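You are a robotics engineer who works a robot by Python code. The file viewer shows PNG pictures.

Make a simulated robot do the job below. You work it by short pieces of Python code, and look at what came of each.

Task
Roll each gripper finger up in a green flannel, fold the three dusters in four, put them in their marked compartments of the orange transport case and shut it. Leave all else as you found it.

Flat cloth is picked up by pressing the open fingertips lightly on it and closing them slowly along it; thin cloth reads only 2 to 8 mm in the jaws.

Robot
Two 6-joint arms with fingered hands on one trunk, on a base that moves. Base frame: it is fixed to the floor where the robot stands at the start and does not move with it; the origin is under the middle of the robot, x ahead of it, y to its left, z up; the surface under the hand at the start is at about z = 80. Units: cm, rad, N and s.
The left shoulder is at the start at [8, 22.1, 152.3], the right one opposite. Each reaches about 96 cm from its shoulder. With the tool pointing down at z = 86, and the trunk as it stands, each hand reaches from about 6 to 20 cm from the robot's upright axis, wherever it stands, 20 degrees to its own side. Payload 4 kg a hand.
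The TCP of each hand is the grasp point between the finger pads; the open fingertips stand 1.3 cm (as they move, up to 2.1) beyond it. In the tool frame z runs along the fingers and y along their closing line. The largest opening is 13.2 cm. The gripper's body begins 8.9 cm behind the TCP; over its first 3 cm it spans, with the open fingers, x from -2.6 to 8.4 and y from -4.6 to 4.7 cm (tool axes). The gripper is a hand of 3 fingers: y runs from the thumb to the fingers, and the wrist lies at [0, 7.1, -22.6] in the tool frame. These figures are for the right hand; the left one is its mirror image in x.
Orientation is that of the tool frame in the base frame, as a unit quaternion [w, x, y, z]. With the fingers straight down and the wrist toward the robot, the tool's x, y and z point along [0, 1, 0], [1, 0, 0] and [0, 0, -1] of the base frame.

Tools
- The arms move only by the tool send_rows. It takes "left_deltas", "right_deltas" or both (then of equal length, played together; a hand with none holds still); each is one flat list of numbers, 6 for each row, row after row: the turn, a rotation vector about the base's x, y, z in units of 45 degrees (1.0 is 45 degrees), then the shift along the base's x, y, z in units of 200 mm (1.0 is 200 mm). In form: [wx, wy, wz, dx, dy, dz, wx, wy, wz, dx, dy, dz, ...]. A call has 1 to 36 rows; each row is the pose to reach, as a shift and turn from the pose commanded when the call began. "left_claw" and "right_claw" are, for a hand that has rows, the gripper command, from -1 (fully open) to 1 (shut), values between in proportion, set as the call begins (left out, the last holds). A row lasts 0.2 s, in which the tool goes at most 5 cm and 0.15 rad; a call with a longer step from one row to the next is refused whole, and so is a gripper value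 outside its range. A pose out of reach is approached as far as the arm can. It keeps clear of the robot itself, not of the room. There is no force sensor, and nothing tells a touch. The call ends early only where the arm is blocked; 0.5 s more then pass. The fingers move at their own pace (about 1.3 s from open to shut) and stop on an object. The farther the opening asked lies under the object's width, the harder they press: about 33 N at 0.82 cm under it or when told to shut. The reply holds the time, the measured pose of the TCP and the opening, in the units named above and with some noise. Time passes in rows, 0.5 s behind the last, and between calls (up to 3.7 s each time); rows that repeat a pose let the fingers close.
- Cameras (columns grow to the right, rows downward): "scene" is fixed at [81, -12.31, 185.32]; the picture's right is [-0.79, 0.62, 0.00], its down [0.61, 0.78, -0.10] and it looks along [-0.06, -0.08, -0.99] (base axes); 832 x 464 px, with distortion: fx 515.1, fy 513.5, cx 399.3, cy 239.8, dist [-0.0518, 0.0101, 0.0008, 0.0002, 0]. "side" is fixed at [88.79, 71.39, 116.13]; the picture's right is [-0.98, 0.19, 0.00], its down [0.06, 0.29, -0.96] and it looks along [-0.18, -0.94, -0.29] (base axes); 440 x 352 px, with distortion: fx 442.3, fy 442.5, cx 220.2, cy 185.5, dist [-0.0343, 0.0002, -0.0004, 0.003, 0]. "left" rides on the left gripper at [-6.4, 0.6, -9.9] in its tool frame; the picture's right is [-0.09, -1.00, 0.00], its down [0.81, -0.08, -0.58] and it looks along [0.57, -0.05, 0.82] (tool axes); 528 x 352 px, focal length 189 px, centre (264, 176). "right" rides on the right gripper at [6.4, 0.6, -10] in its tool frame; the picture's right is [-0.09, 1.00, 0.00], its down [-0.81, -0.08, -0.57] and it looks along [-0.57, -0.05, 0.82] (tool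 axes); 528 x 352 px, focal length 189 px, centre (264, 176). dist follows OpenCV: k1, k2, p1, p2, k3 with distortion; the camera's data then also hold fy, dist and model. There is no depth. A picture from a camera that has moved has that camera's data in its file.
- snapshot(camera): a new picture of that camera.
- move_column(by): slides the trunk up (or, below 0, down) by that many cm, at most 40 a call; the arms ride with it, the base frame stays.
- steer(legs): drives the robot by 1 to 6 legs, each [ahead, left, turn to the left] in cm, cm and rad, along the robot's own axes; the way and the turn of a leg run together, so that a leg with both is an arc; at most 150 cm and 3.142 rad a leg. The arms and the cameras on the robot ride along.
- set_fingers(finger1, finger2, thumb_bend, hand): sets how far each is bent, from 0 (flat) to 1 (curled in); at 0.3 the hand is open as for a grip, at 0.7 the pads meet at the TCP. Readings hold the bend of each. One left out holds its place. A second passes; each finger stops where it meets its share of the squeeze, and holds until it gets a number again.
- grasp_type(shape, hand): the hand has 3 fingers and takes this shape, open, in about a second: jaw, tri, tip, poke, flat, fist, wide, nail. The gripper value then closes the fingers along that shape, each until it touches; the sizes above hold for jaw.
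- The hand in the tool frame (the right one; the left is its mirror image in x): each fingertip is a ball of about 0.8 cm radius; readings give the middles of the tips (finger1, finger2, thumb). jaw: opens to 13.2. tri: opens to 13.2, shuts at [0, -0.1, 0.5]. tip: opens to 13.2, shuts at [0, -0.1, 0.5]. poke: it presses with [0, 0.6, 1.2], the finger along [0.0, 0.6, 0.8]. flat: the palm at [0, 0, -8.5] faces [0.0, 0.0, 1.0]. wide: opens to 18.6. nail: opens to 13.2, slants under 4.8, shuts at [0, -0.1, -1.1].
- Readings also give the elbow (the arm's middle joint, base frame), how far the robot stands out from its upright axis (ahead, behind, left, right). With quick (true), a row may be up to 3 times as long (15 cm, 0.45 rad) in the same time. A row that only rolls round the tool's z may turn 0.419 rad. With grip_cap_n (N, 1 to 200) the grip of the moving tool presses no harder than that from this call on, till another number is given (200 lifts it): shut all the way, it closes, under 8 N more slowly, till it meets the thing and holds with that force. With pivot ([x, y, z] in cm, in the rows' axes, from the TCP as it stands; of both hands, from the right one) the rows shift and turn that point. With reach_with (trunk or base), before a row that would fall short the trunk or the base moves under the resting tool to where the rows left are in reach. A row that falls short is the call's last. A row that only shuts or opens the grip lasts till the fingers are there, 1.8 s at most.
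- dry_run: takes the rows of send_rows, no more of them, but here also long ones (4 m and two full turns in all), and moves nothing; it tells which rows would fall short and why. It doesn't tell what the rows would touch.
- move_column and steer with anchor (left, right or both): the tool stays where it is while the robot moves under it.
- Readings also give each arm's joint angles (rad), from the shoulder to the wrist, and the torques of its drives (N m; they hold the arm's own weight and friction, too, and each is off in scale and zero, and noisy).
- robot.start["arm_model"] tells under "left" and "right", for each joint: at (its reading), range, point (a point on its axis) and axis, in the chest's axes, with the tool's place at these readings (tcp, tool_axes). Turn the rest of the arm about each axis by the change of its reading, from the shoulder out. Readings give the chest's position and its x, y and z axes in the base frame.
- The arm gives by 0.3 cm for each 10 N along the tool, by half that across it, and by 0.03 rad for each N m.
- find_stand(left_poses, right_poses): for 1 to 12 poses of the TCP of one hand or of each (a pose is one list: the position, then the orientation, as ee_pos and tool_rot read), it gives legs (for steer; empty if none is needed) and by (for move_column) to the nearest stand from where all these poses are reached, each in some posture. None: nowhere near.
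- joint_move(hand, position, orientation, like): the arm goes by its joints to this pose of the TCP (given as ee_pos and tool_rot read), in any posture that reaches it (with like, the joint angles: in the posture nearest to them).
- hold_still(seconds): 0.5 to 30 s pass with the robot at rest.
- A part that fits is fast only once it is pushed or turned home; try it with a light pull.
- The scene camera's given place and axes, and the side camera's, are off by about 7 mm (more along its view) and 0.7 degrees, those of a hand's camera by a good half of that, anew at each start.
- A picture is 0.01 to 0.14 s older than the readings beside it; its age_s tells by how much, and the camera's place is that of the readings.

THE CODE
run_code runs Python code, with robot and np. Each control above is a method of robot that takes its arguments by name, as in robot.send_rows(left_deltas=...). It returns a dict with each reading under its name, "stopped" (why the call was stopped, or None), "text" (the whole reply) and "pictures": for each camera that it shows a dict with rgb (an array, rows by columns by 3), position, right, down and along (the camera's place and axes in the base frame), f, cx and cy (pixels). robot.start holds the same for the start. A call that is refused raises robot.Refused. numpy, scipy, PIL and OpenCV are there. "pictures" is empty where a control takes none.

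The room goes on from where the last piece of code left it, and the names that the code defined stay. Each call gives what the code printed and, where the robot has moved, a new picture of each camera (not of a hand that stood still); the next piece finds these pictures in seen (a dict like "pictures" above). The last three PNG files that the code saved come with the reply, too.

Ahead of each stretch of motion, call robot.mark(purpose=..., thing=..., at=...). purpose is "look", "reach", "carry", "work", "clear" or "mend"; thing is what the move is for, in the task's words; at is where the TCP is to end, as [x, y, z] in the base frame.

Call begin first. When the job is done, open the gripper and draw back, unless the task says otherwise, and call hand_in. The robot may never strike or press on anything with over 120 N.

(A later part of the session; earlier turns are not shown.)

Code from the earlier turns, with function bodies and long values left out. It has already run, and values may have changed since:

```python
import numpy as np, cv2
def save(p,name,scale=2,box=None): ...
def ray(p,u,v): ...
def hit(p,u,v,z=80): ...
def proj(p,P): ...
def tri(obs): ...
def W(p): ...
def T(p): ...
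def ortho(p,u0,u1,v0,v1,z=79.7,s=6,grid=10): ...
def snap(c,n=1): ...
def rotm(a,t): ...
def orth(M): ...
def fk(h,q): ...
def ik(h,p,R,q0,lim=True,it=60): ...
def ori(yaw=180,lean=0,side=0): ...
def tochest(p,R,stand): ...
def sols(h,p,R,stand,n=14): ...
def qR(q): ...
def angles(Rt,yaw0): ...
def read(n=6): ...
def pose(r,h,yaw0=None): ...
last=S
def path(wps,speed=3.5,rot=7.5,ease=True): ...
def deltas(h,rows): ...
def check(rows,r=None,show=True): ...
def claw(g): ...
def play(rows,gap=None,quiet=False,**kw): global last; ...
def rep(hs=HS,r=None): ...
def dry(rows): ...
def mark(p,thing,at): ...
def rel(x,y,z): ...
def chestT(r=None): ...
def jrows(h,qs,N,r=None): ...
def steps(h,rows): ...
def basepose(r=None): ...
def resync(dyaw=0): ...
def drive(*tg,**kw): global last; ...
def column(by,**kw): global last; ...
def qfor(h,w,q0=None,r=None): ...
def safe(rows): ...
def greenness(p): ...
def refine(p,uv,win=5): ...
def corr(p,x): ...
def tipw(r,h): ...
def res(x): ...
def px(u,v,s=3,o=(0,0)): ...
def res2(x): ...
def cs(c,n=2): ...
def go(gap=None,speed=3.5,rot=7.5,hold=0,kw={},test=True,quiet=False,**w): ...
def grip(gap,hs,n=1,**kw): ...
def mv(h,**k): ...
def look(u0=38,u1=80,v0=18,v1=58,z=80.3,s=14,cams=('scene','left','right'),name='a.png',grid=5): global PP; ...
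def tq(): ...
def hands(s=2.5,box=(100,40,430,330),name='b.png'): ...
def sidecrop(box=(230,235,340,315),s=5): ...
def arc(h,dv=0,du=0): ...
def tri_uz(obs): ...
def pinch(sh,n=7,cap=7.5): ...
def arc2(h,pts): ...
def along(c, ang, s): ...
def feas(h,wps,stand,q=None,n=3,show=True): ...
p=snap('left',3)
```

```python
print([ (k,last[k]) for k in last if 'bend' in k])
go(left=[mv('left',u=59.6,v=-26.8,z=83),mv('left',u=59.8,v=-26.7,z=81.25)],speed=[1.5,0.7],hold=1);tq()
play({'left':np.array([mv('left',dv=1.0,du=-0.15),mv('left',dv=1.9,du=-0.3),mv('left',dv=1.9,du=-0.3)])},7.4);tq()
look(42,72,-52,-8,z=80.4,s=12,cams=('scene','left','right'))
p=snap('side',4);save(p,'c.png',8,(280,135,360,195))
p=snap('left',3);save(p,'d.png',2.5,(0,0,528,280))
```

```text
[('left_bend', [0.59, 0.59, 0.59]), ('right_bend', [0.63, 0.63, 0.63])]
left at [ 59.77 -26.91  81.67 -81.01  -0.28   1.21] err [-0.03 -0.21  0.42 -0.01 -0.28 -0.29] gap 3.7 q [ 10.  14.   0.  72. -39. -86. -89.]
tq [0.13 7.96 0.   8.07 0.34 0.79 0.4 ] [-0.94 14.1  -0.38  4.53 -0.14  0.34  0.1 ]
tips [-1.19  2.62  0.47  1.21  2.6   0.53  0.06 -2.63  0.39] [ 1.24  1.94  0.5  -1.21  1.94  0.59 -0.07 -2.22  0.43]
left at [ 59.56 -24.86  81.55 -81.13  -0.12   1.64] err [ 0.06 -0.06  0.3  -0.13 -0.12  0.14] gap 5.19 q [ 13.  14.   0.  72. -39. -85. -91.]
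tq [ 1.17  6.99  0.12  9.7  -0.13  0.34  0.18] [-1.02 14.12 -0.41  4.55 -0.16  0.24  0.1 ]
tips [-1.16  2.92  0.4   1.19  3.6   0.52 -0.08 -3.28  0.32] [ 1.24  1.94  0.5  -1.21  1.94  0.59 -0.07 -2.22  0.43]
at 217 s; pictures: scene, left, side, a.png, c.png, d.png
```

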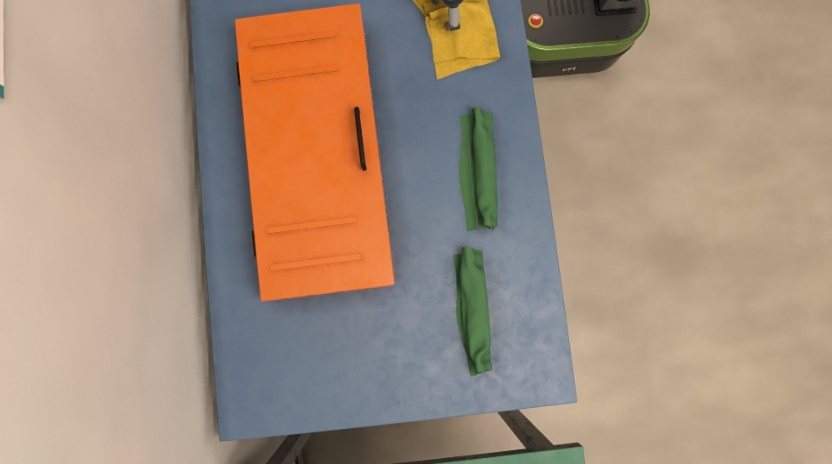

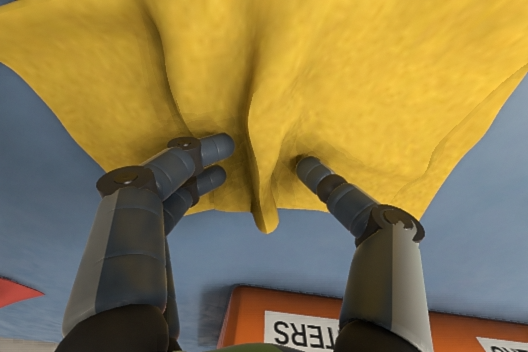

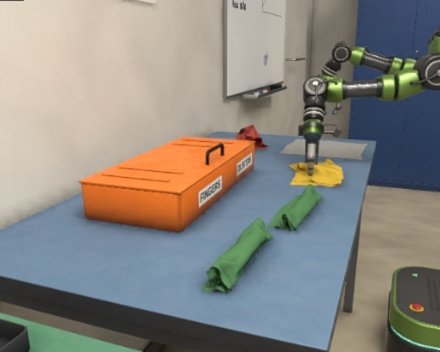

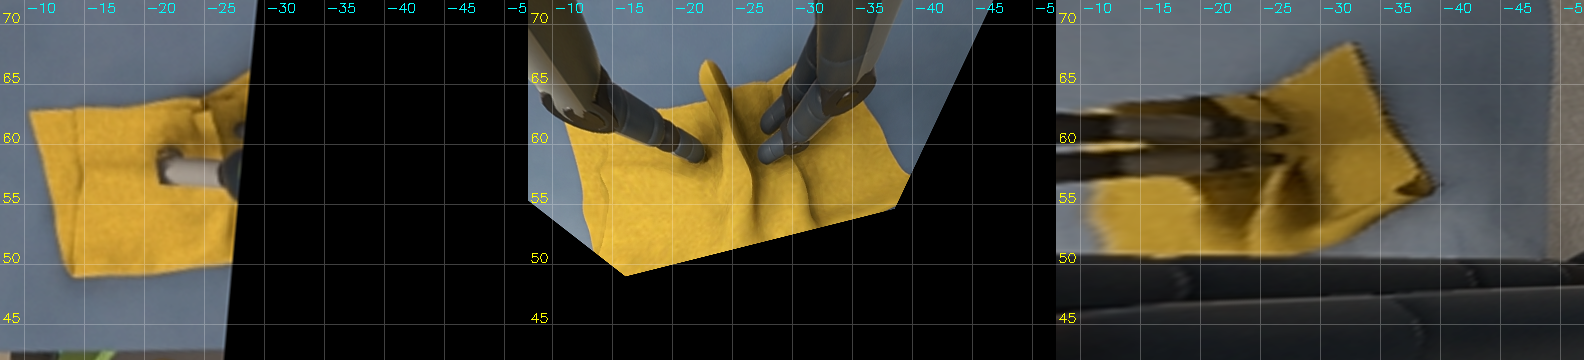

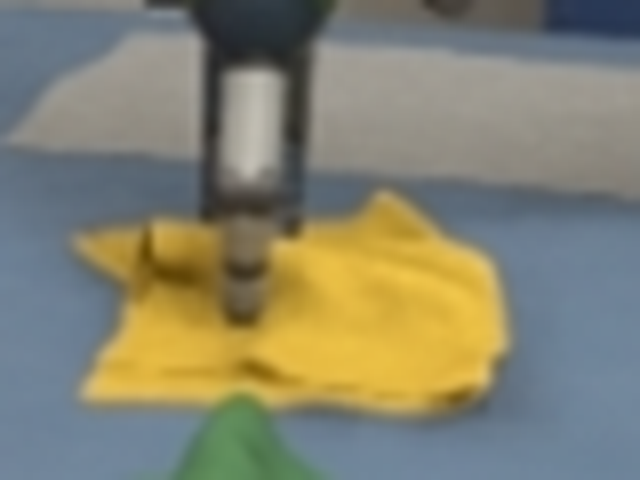

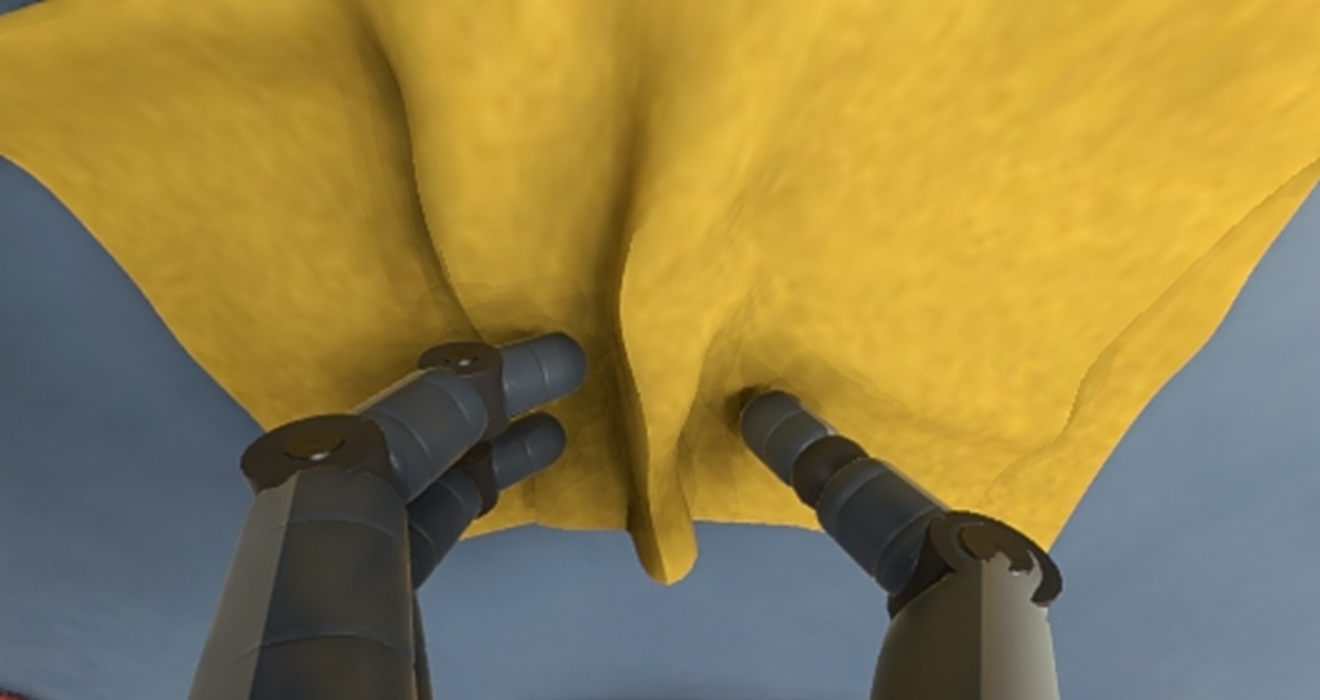

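```python
look(42,72,-52,-8,z=80.4,s=12,cams=('scene','left','right'))
p=snap('right',4);save(p,'c.png',10,(255,240,365,335))
p=snap('left',3);save(p,'d.png',2.5,(0,0,528,280))
```

```text
at 217 s; pictures: a.png, c.png, d.png
```

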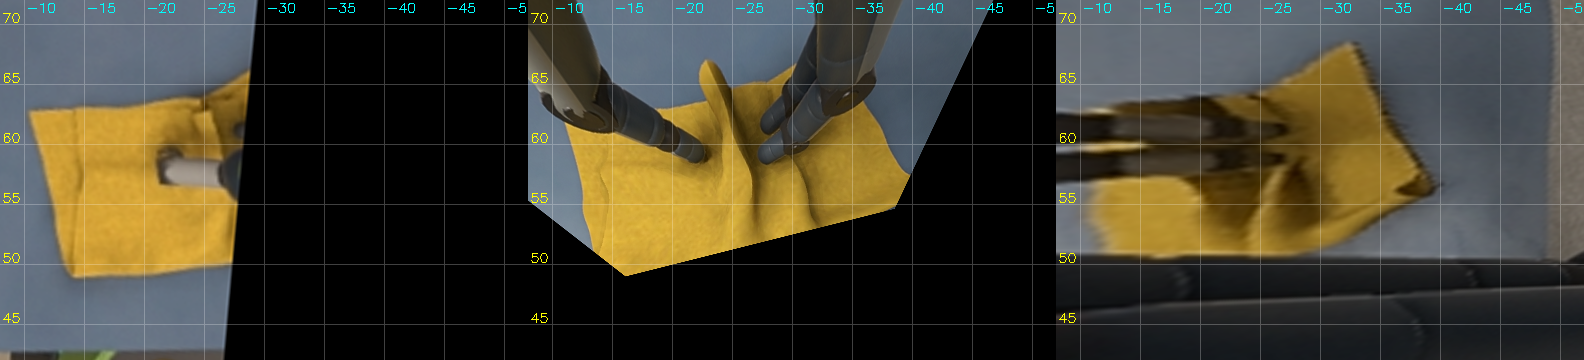

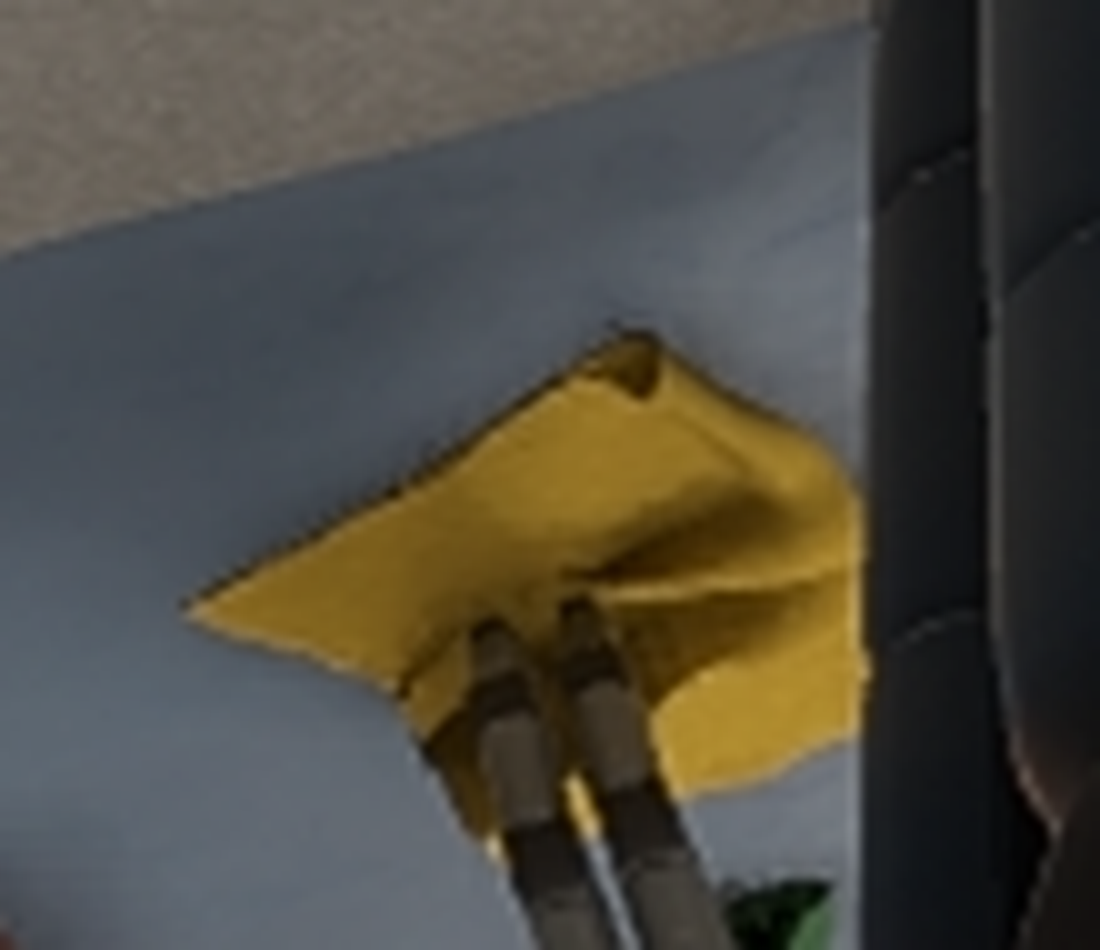

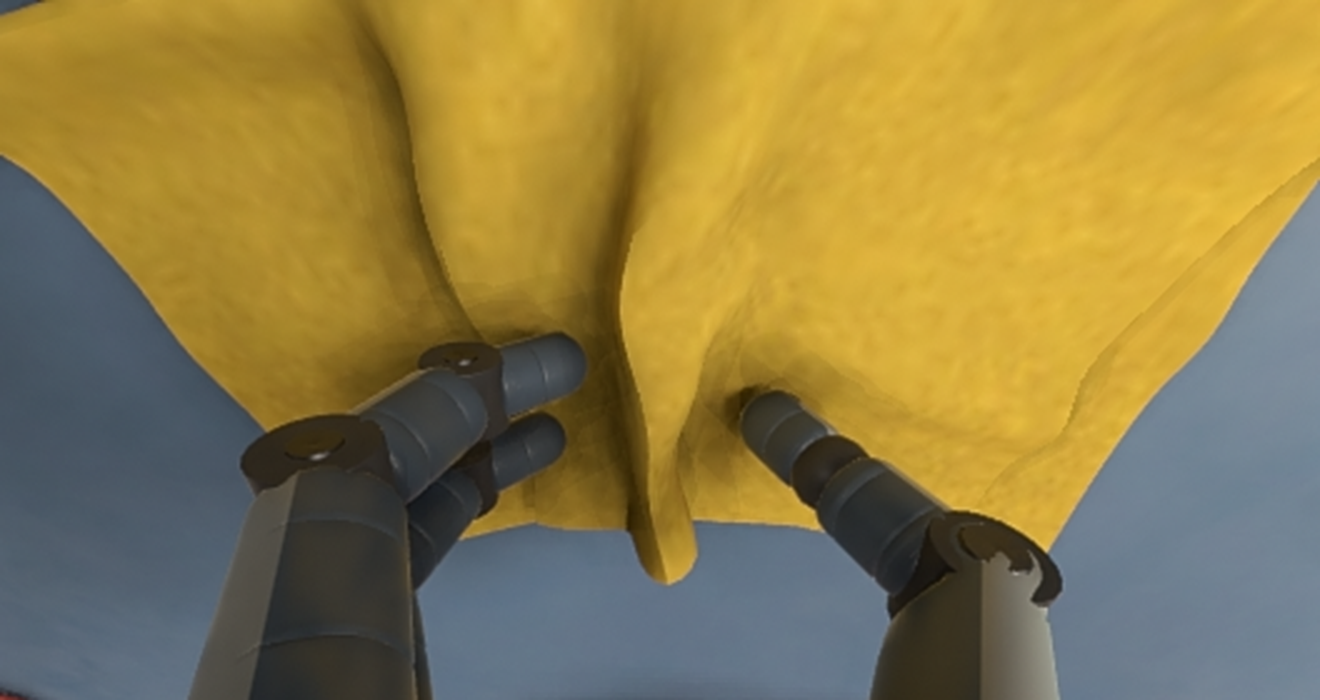

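```python
mark('work','yellow duster: second fold',[58.5,-25,98.5])
grip(0,['left'],n=7,grip_cap_n=7.5)
go(left=[mv('left',z=82.3),mv('left',z=87,side=0)],speed=[0.5,1.5],kw={'grip_cap_n':15})
look(42,72,-52,-8,z=80.4,s=12,cams=('scene','left','right'))
p=snap('side',4);save(p,'c.png',8,(280,125,360,195))
p=snap('right',4);save(p,'d.png',8,(255,240,365,345))
```

```text
left at [ 59.53 -24.88  81.5  -81.01  -0.16   1.53] err [ 0.03 -0.08  0.25 -0.01 -0.16  0.03] gap 1.64 q [ 13.  14.   0.  72. -39. -85. -91.]
left at [ 59.45 -24.88  86.96 -81.02   0.08   0.21] err [-0.05 -0.08 -0.04 -0.02  0.08  0.21] gap 1.02 q [ 12.  13.   0.  83. -40. -92. -96.]
at 221 s; pictures: scene, left, side, a.png, c.png, d.png
```

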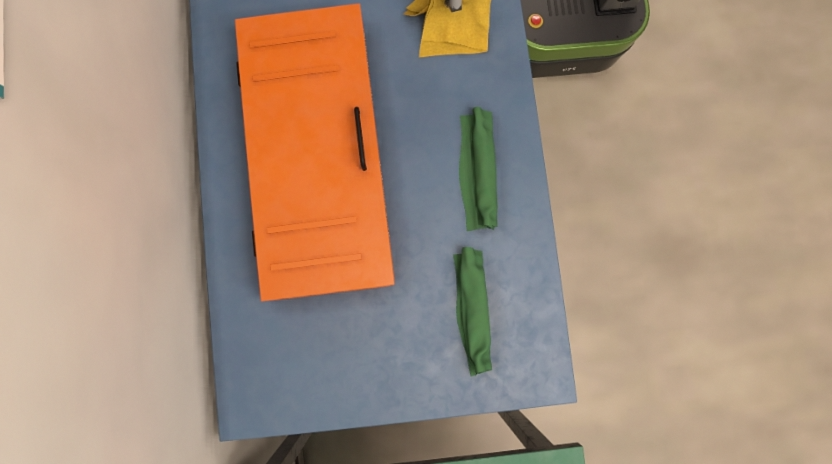

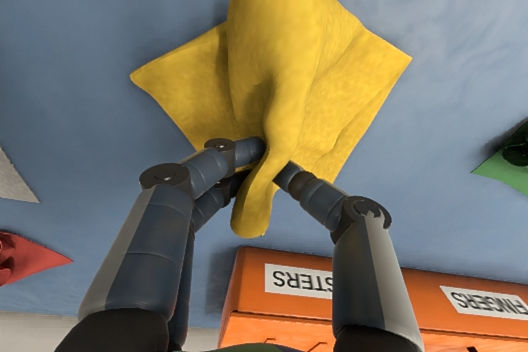

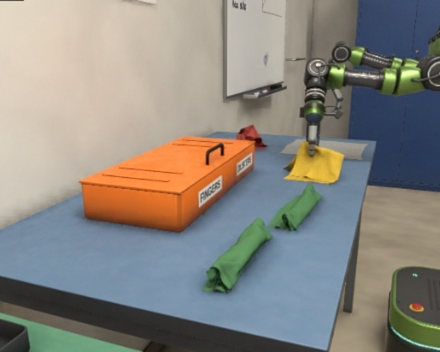

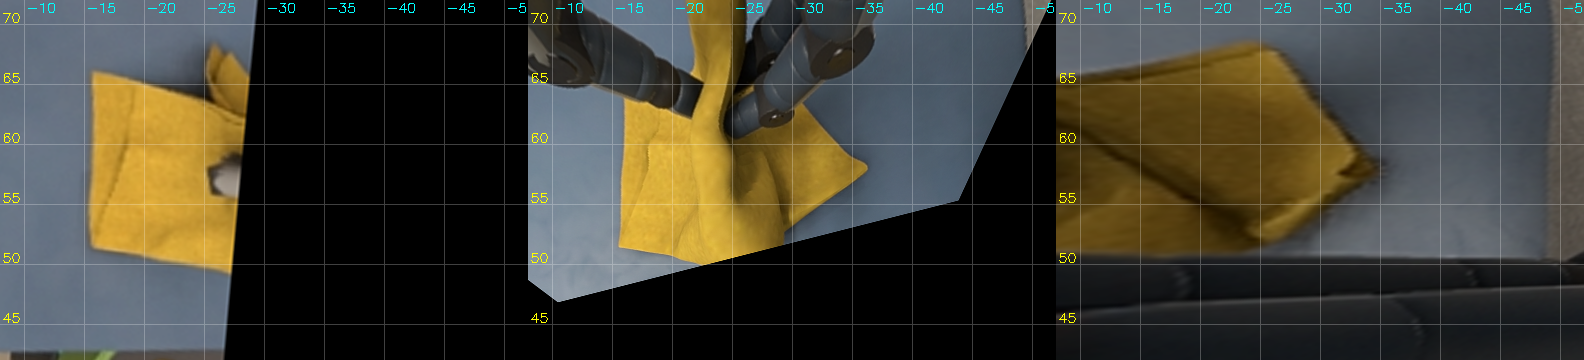

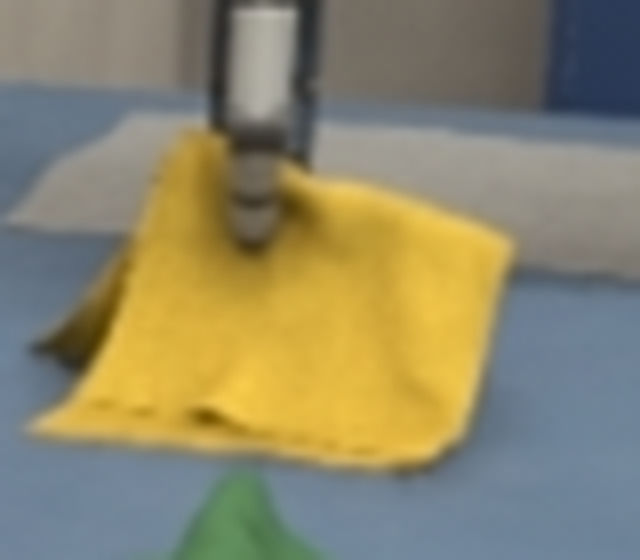

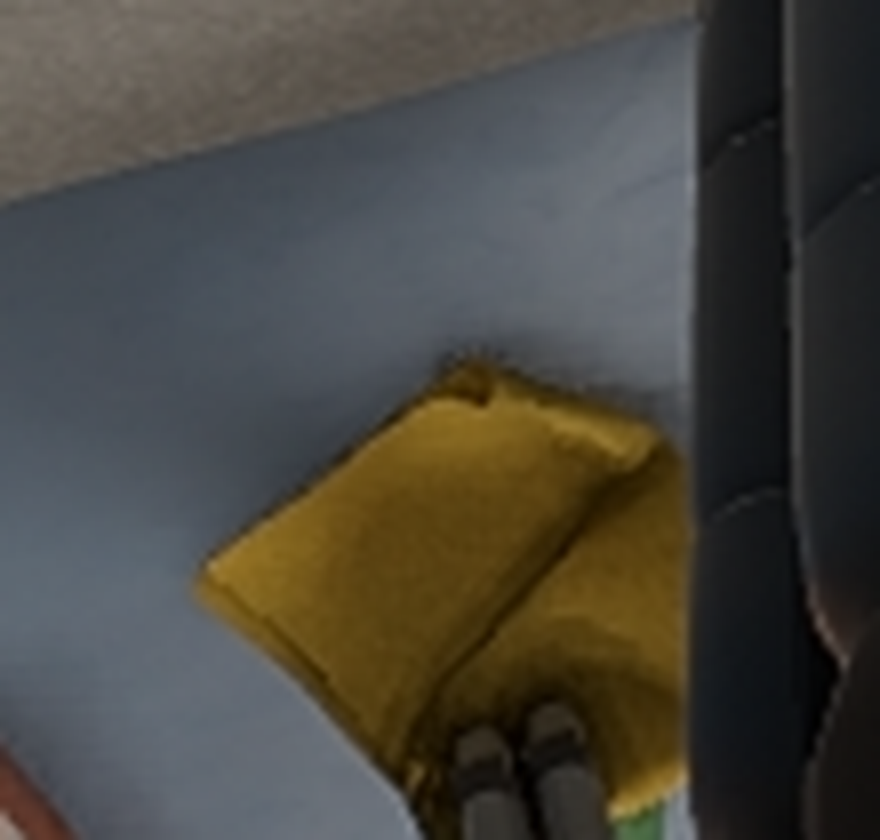

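```python
go(left=[mv('left',z=92,u=59,yaw=-85),mv('left',z=97.5,u=58.5,v=-25.5,yaw=-88)],speed=2.5)
p=snap('side',4);save(p,'c.png',8,(275,95,365,195))
hands(s=1.6,box=(0,0,528,352))
p=snap('right',4);save(p,'d.png',8,(255,255,365,352))
```

```text
left at [ 58.53 -25.61  97.61 -87.83  -0.33   0.1 ] err [ 0.03 -0.11  0.11  0.17 -0.33  0.1 ] gap 1.02 q [  12.   12.    0.  101.  -40. -102. -112.]
at 223 s; pictures: scene, left, side, c.png, b.png, d.png
```

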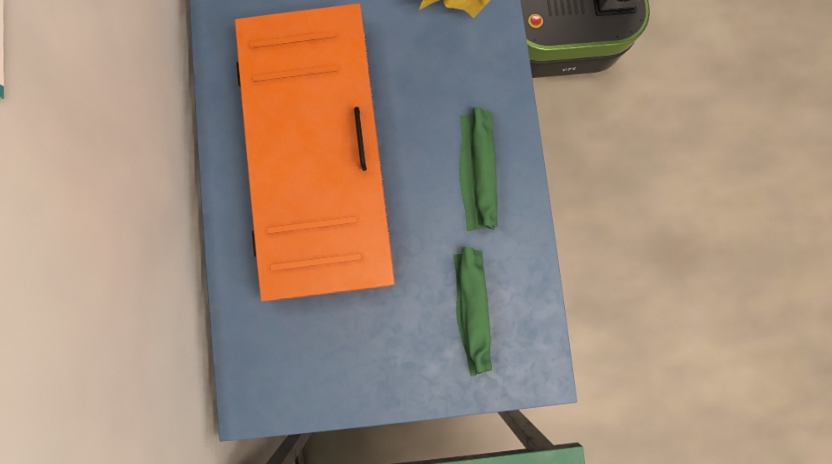

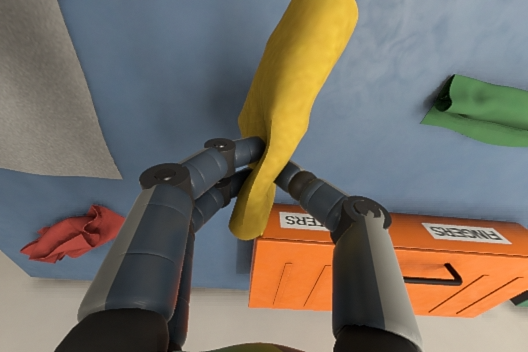

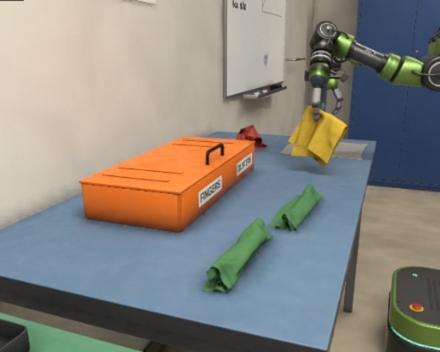

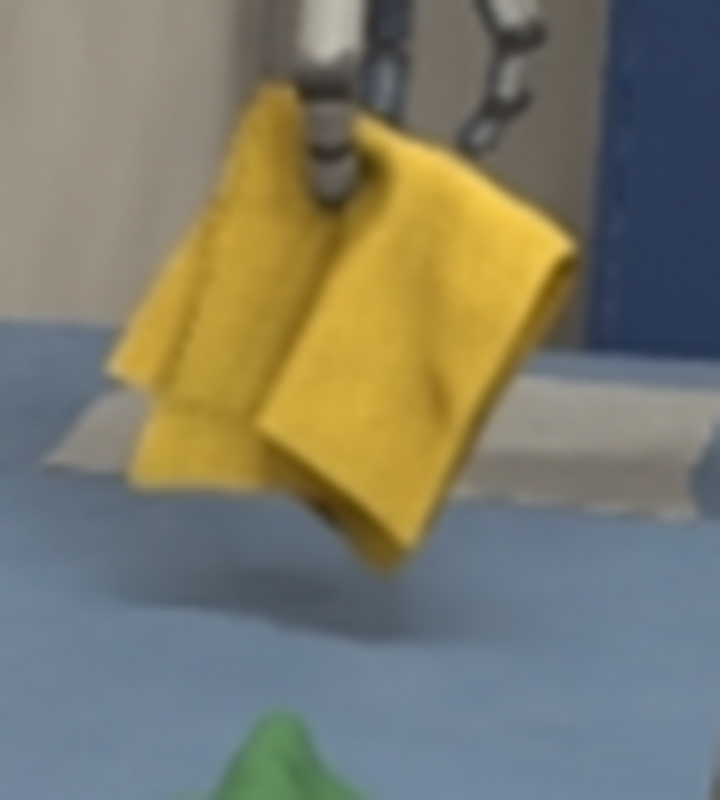

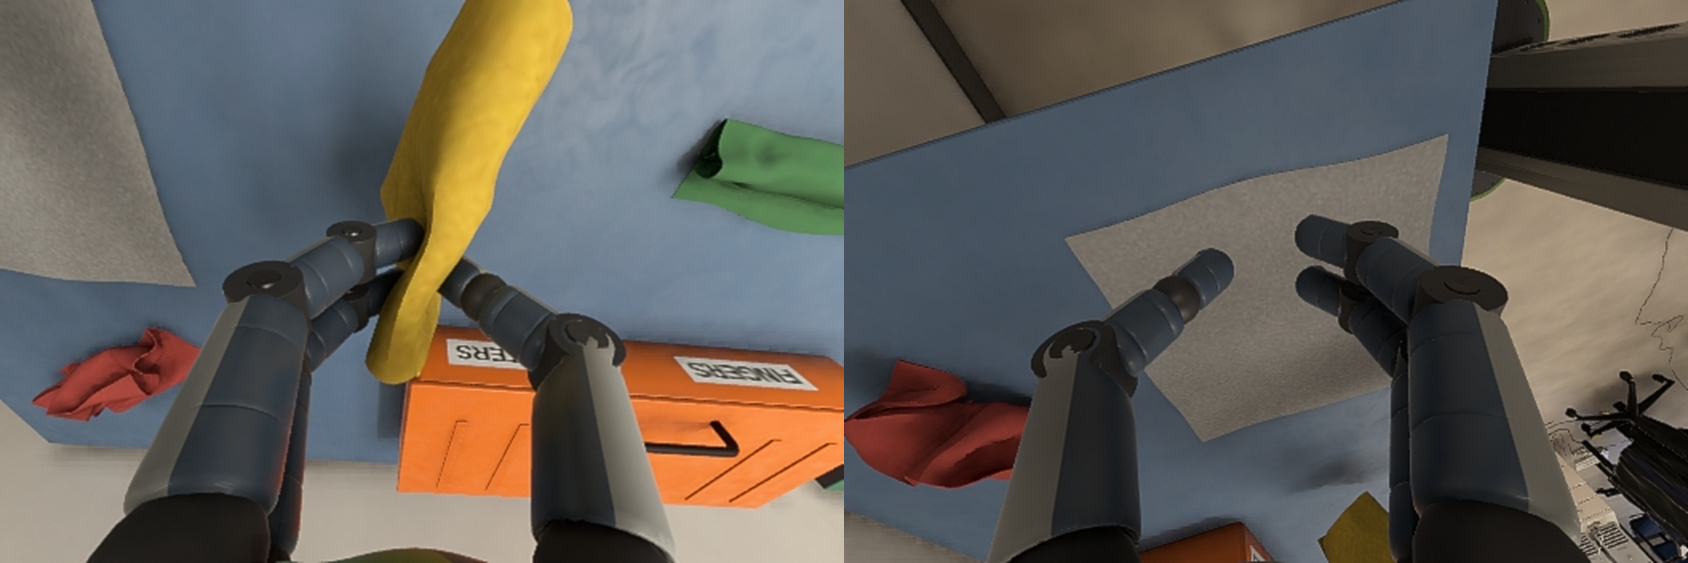

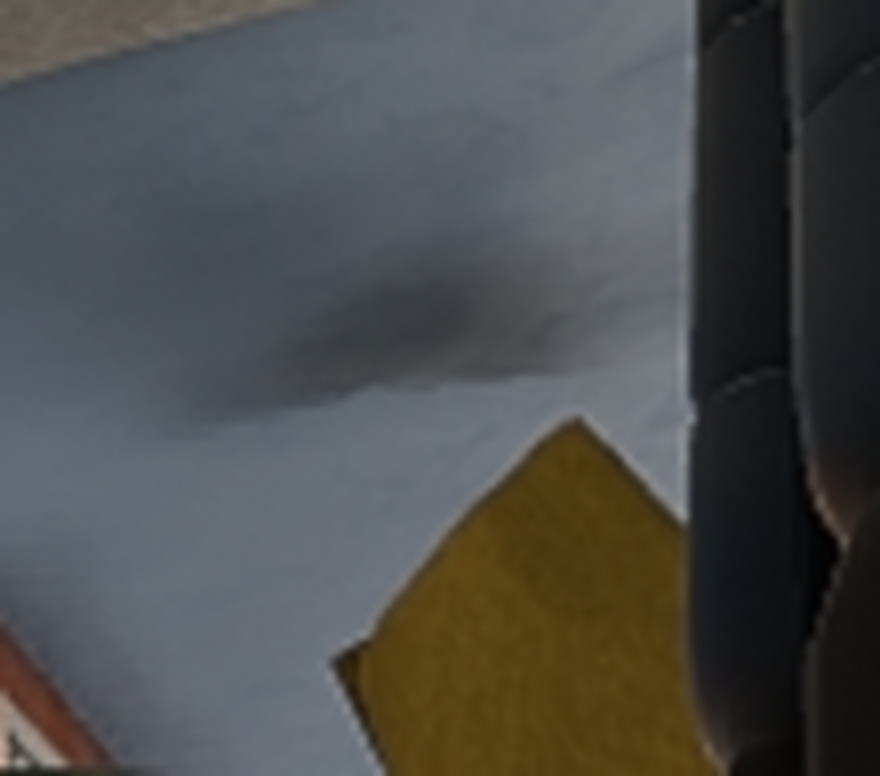

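```python
wl=[[58.5,-11.5,97,-88,0,0],[58.5,-10.8,94.5,-88,0,-3],[58.5,-14.3,89.2,-88,0,-15],[58.5,-19.5,84.8,-88,0,-27],[58.5,-24.5,82.5,-88,0,-35]]
rows=path({'left':wl},[3,1.5,2,2,2]);check(rows);print(safe(rows))
```

```text
left 17 rows; err 0.02 at 5 qmin [  -2.   11.    0.   60.  -75. -100. -122.] qmax [ 28.  19.   0.  99. -36. -79. -72.] maxstep 6.0 elbow zmin 109.8 wrist umax 58.7
True
at 223 s; pictures: scene, side
```

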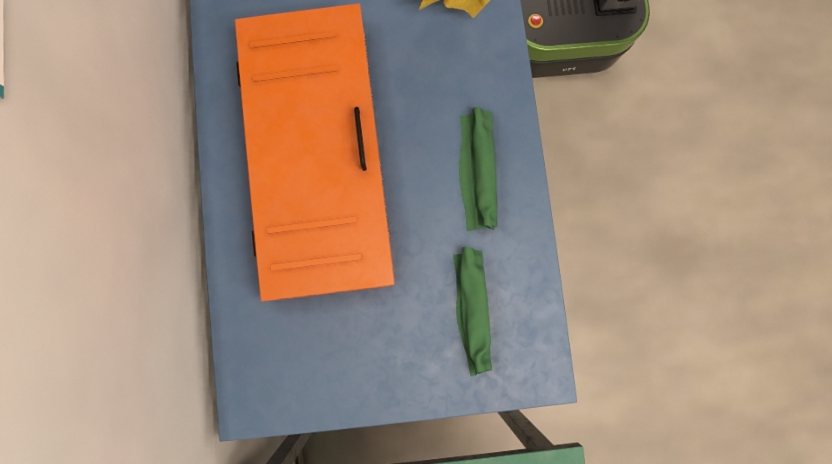

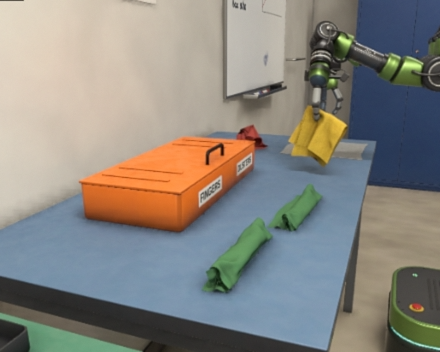

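```python
wl=[[58.5,-9,97,-88,0,0],[58.5,-8.3,94.5,-88,0,-3],[58.5,-11.8,89.2,-88,0,-15],[58.5,-17,84.8,-88,0,-27],[58.5,-22,82.6,-88,0,-35]]
mark('work','yellow duster: lay the second fold down',wl[-1])
go(left=wl,speed=[3,1.5,2,2,1.6])
look(42,72,-35,0,z=80.6,s=15,cams=('scene','left','right'))
p=snap('side',4);save(p,'c.png',8,(270,135,360,205))
p=snap('left',3);save(p,'d.png',2.5,(0,0,528,352))
```

```text
left at [ 58.6  -22.04  82.67 -88.04  -0.25 -34.76] err [ 0.1  -0.04  0.07 -0.04 -0.25  0.24] gap 1.02 q [  1.  12.   0.  62. -75. -86. -74.]
at 228 s; pictures: scene, left, side, a.png, c.png, d.png
```

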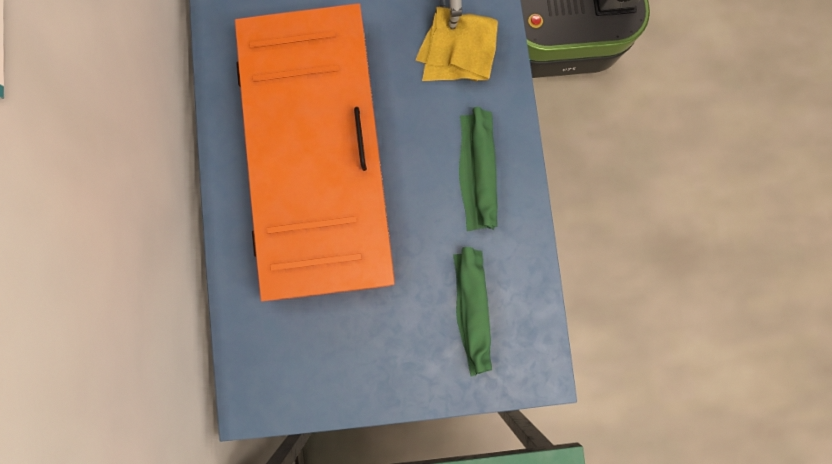

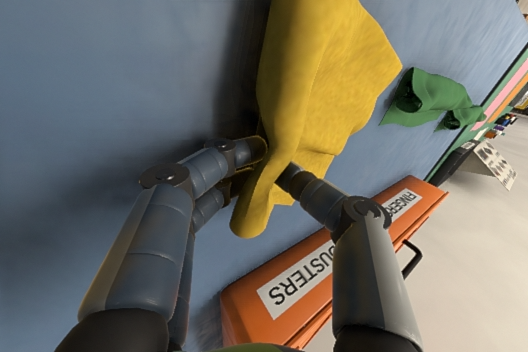

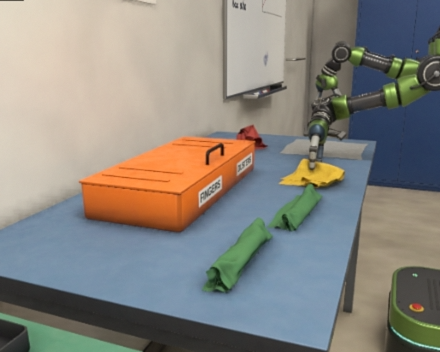

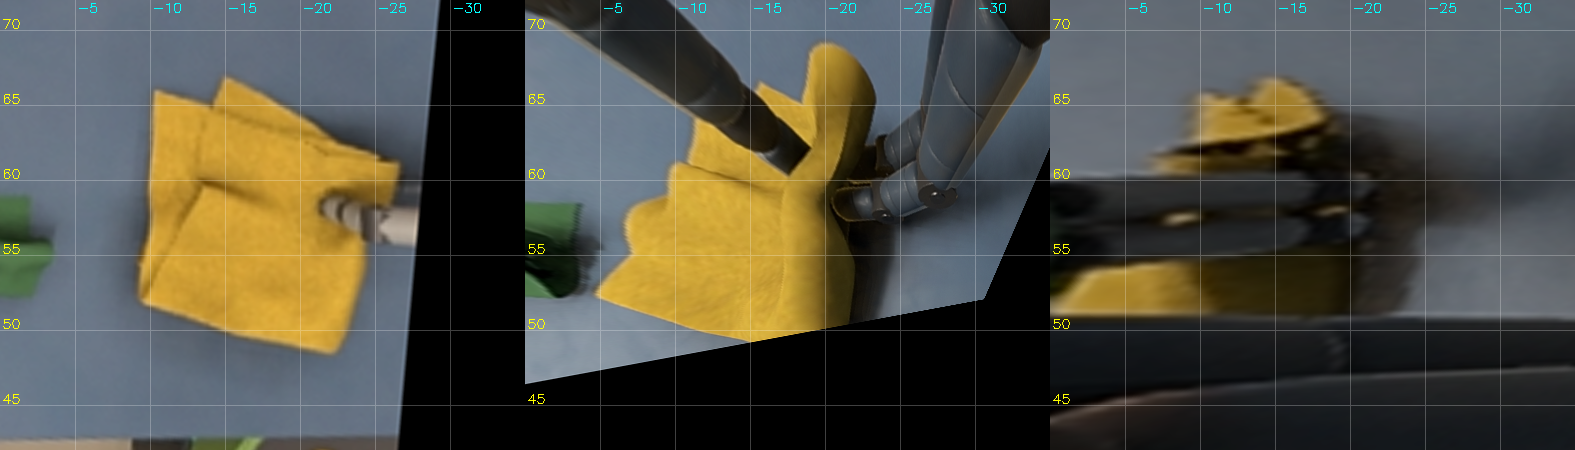

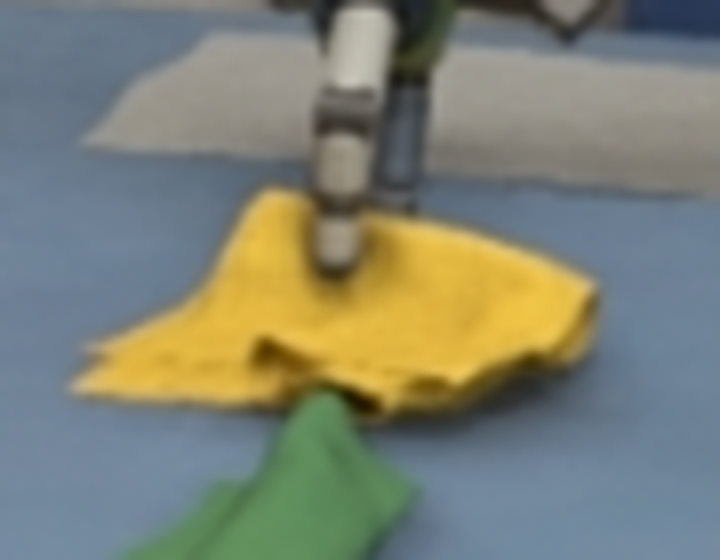

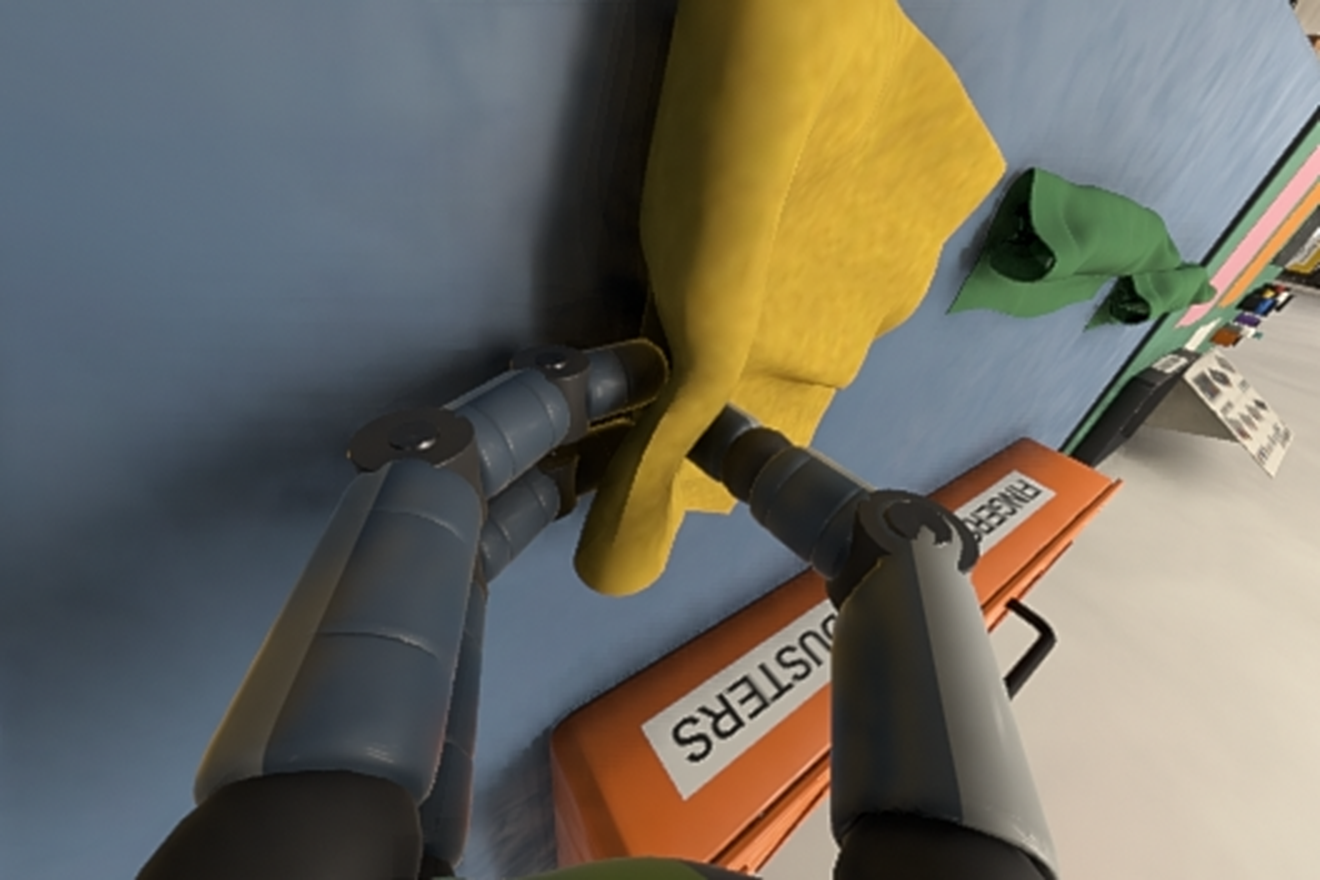

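```python
mark('clear','yellow duster',[58.5,-33,90])
go(left=[mv('left',v=-22.6,z=82.8)],gap=3.2,hold=1)
go(left=[mv('left',v=-27,z=84.5),mv('left',v=-33,z=90,side=-15,yaw=-100)],speed=[1.6,3])
look(42,72,-35,0,z=80.6,s=15,cams=('scene','left','right'))
p=snap('side',4);save(p,'c.png',8,(270,135,360,205))
p=snap('left',3);save(p,'d.png',2.5,(0,0,528,352))
```

```text
left at [ 58.57 -22.8   82.85 -88.    -0.22 -34.62] err [ 0.07 -0.2   0.05  0.   -0.22  0.38] gap 3.21 q [  0.  12.   0.  63. -75. -87. -74.]
left at [  58.53  -33.12   90.05 -100.      0.09  -15.  ] err [ 0.03 -0.12  0.05 -0.    0.09 -0.  ] gap 3.26 q [  -6.    6.    0.   92.  -55.  -93. -101.]
at 231 s; pictures: scene, left, side, a.png, c.png, d.png
```

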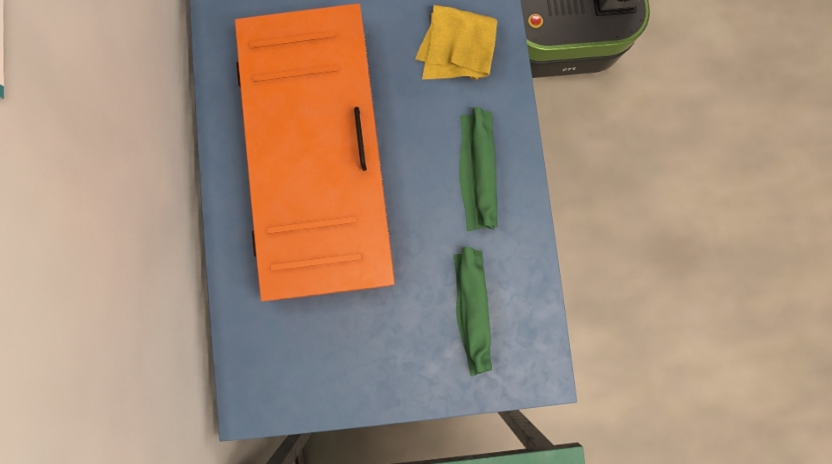

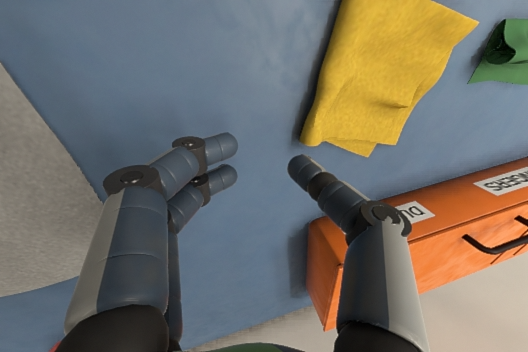

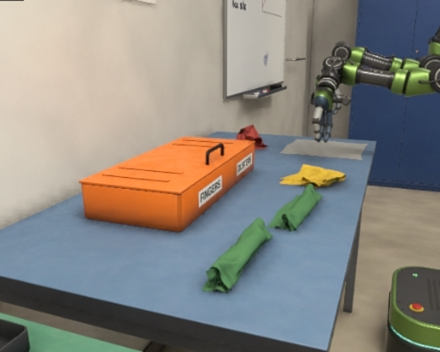

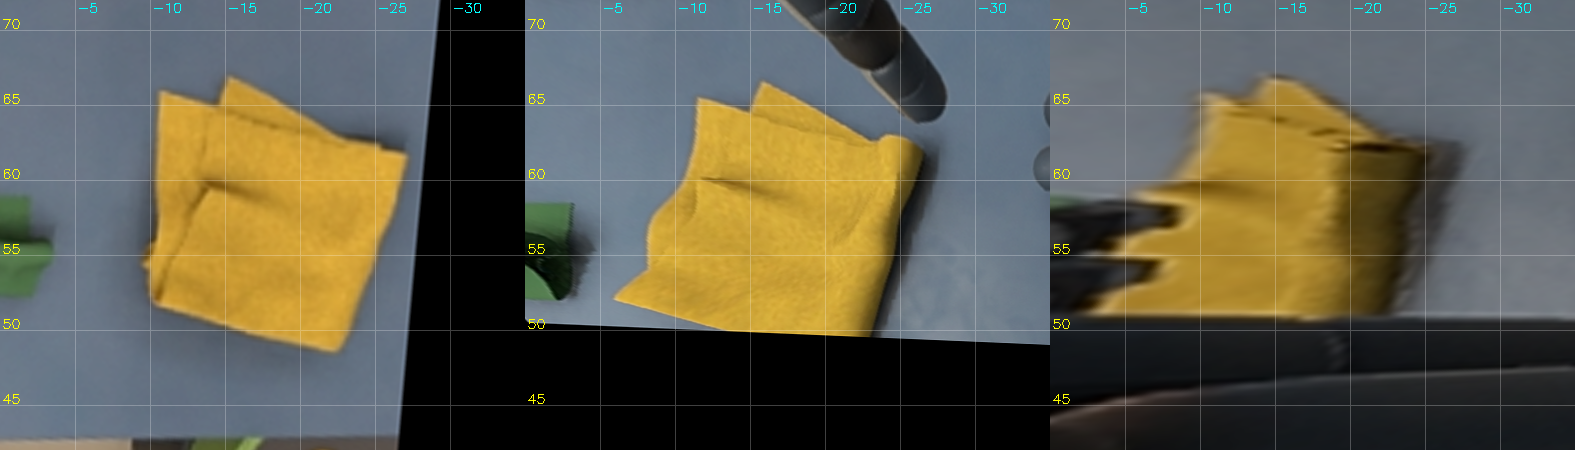

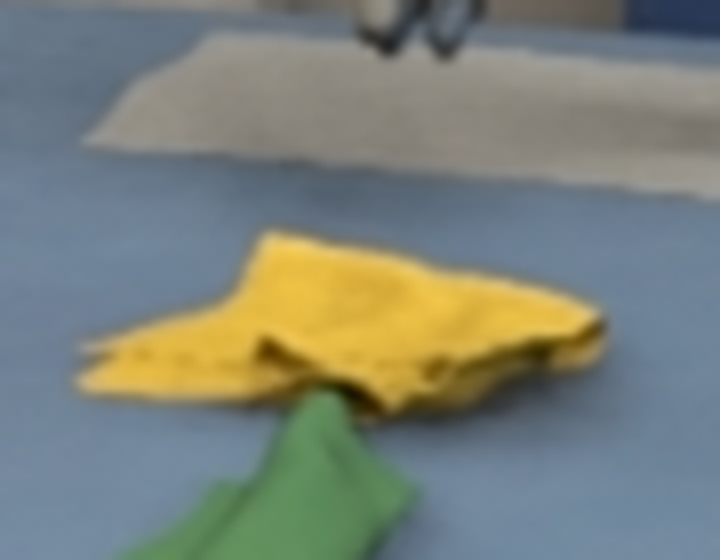

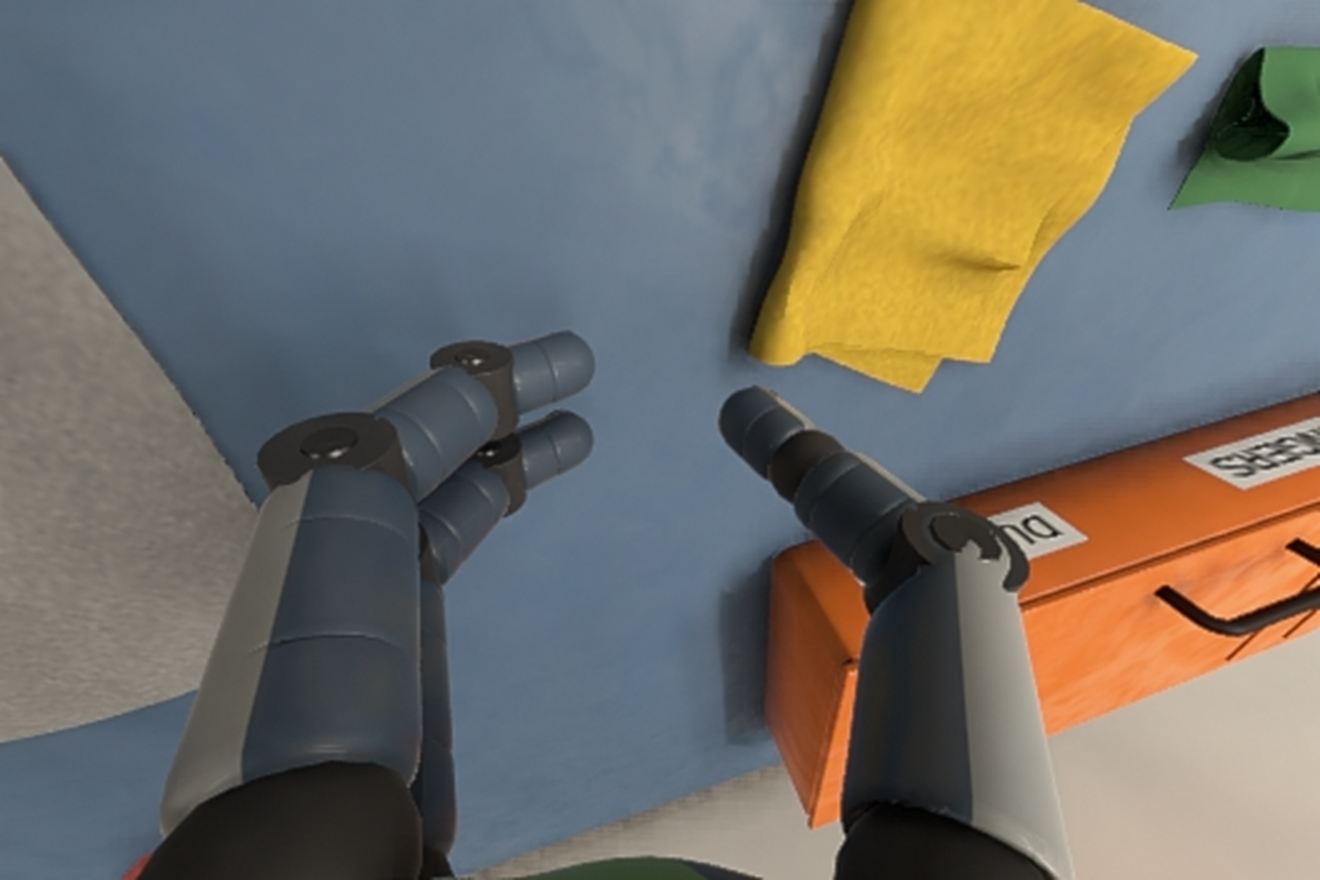

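```python
mark('reach','grey duster: centre line',[60.6,-52.5,87])
go(left=[[59.5,-45,90,-145,0,-3],[60.6,-52.5,87.5,-180,-1.5,0]],right=[[61.3,-76.5,90,176,-5,0],[60.6,-75.3,87.5,180,-1.5,0]],gap=3.5)
look(42,80,-84,-44,z=80.2,s=18,cams=('left','right'))
hands(s=1.6,box=(0,0,528,352))
```

```text
left at [  60.63  -52.74   87.62 -180.22   -1.48   -0.16] err [ 0.03 -0.24  0.12 -0.22  0.02 -0.16] gap 3.5 q [ -16.    4.    0.   95.  -11.  -62. -162.]
right at [ 60.63 -75.56  87.53 179.94  -1.95  -0.03] err [ 0.03 -0.26  0.03 -0.06 -0.45 -0.03] gap 3.37 q [ -15.    3.    0.   96.  -10.  -62. -164.]
at 234 s; pictures: scene, right, left, side, a.png, b.png
```

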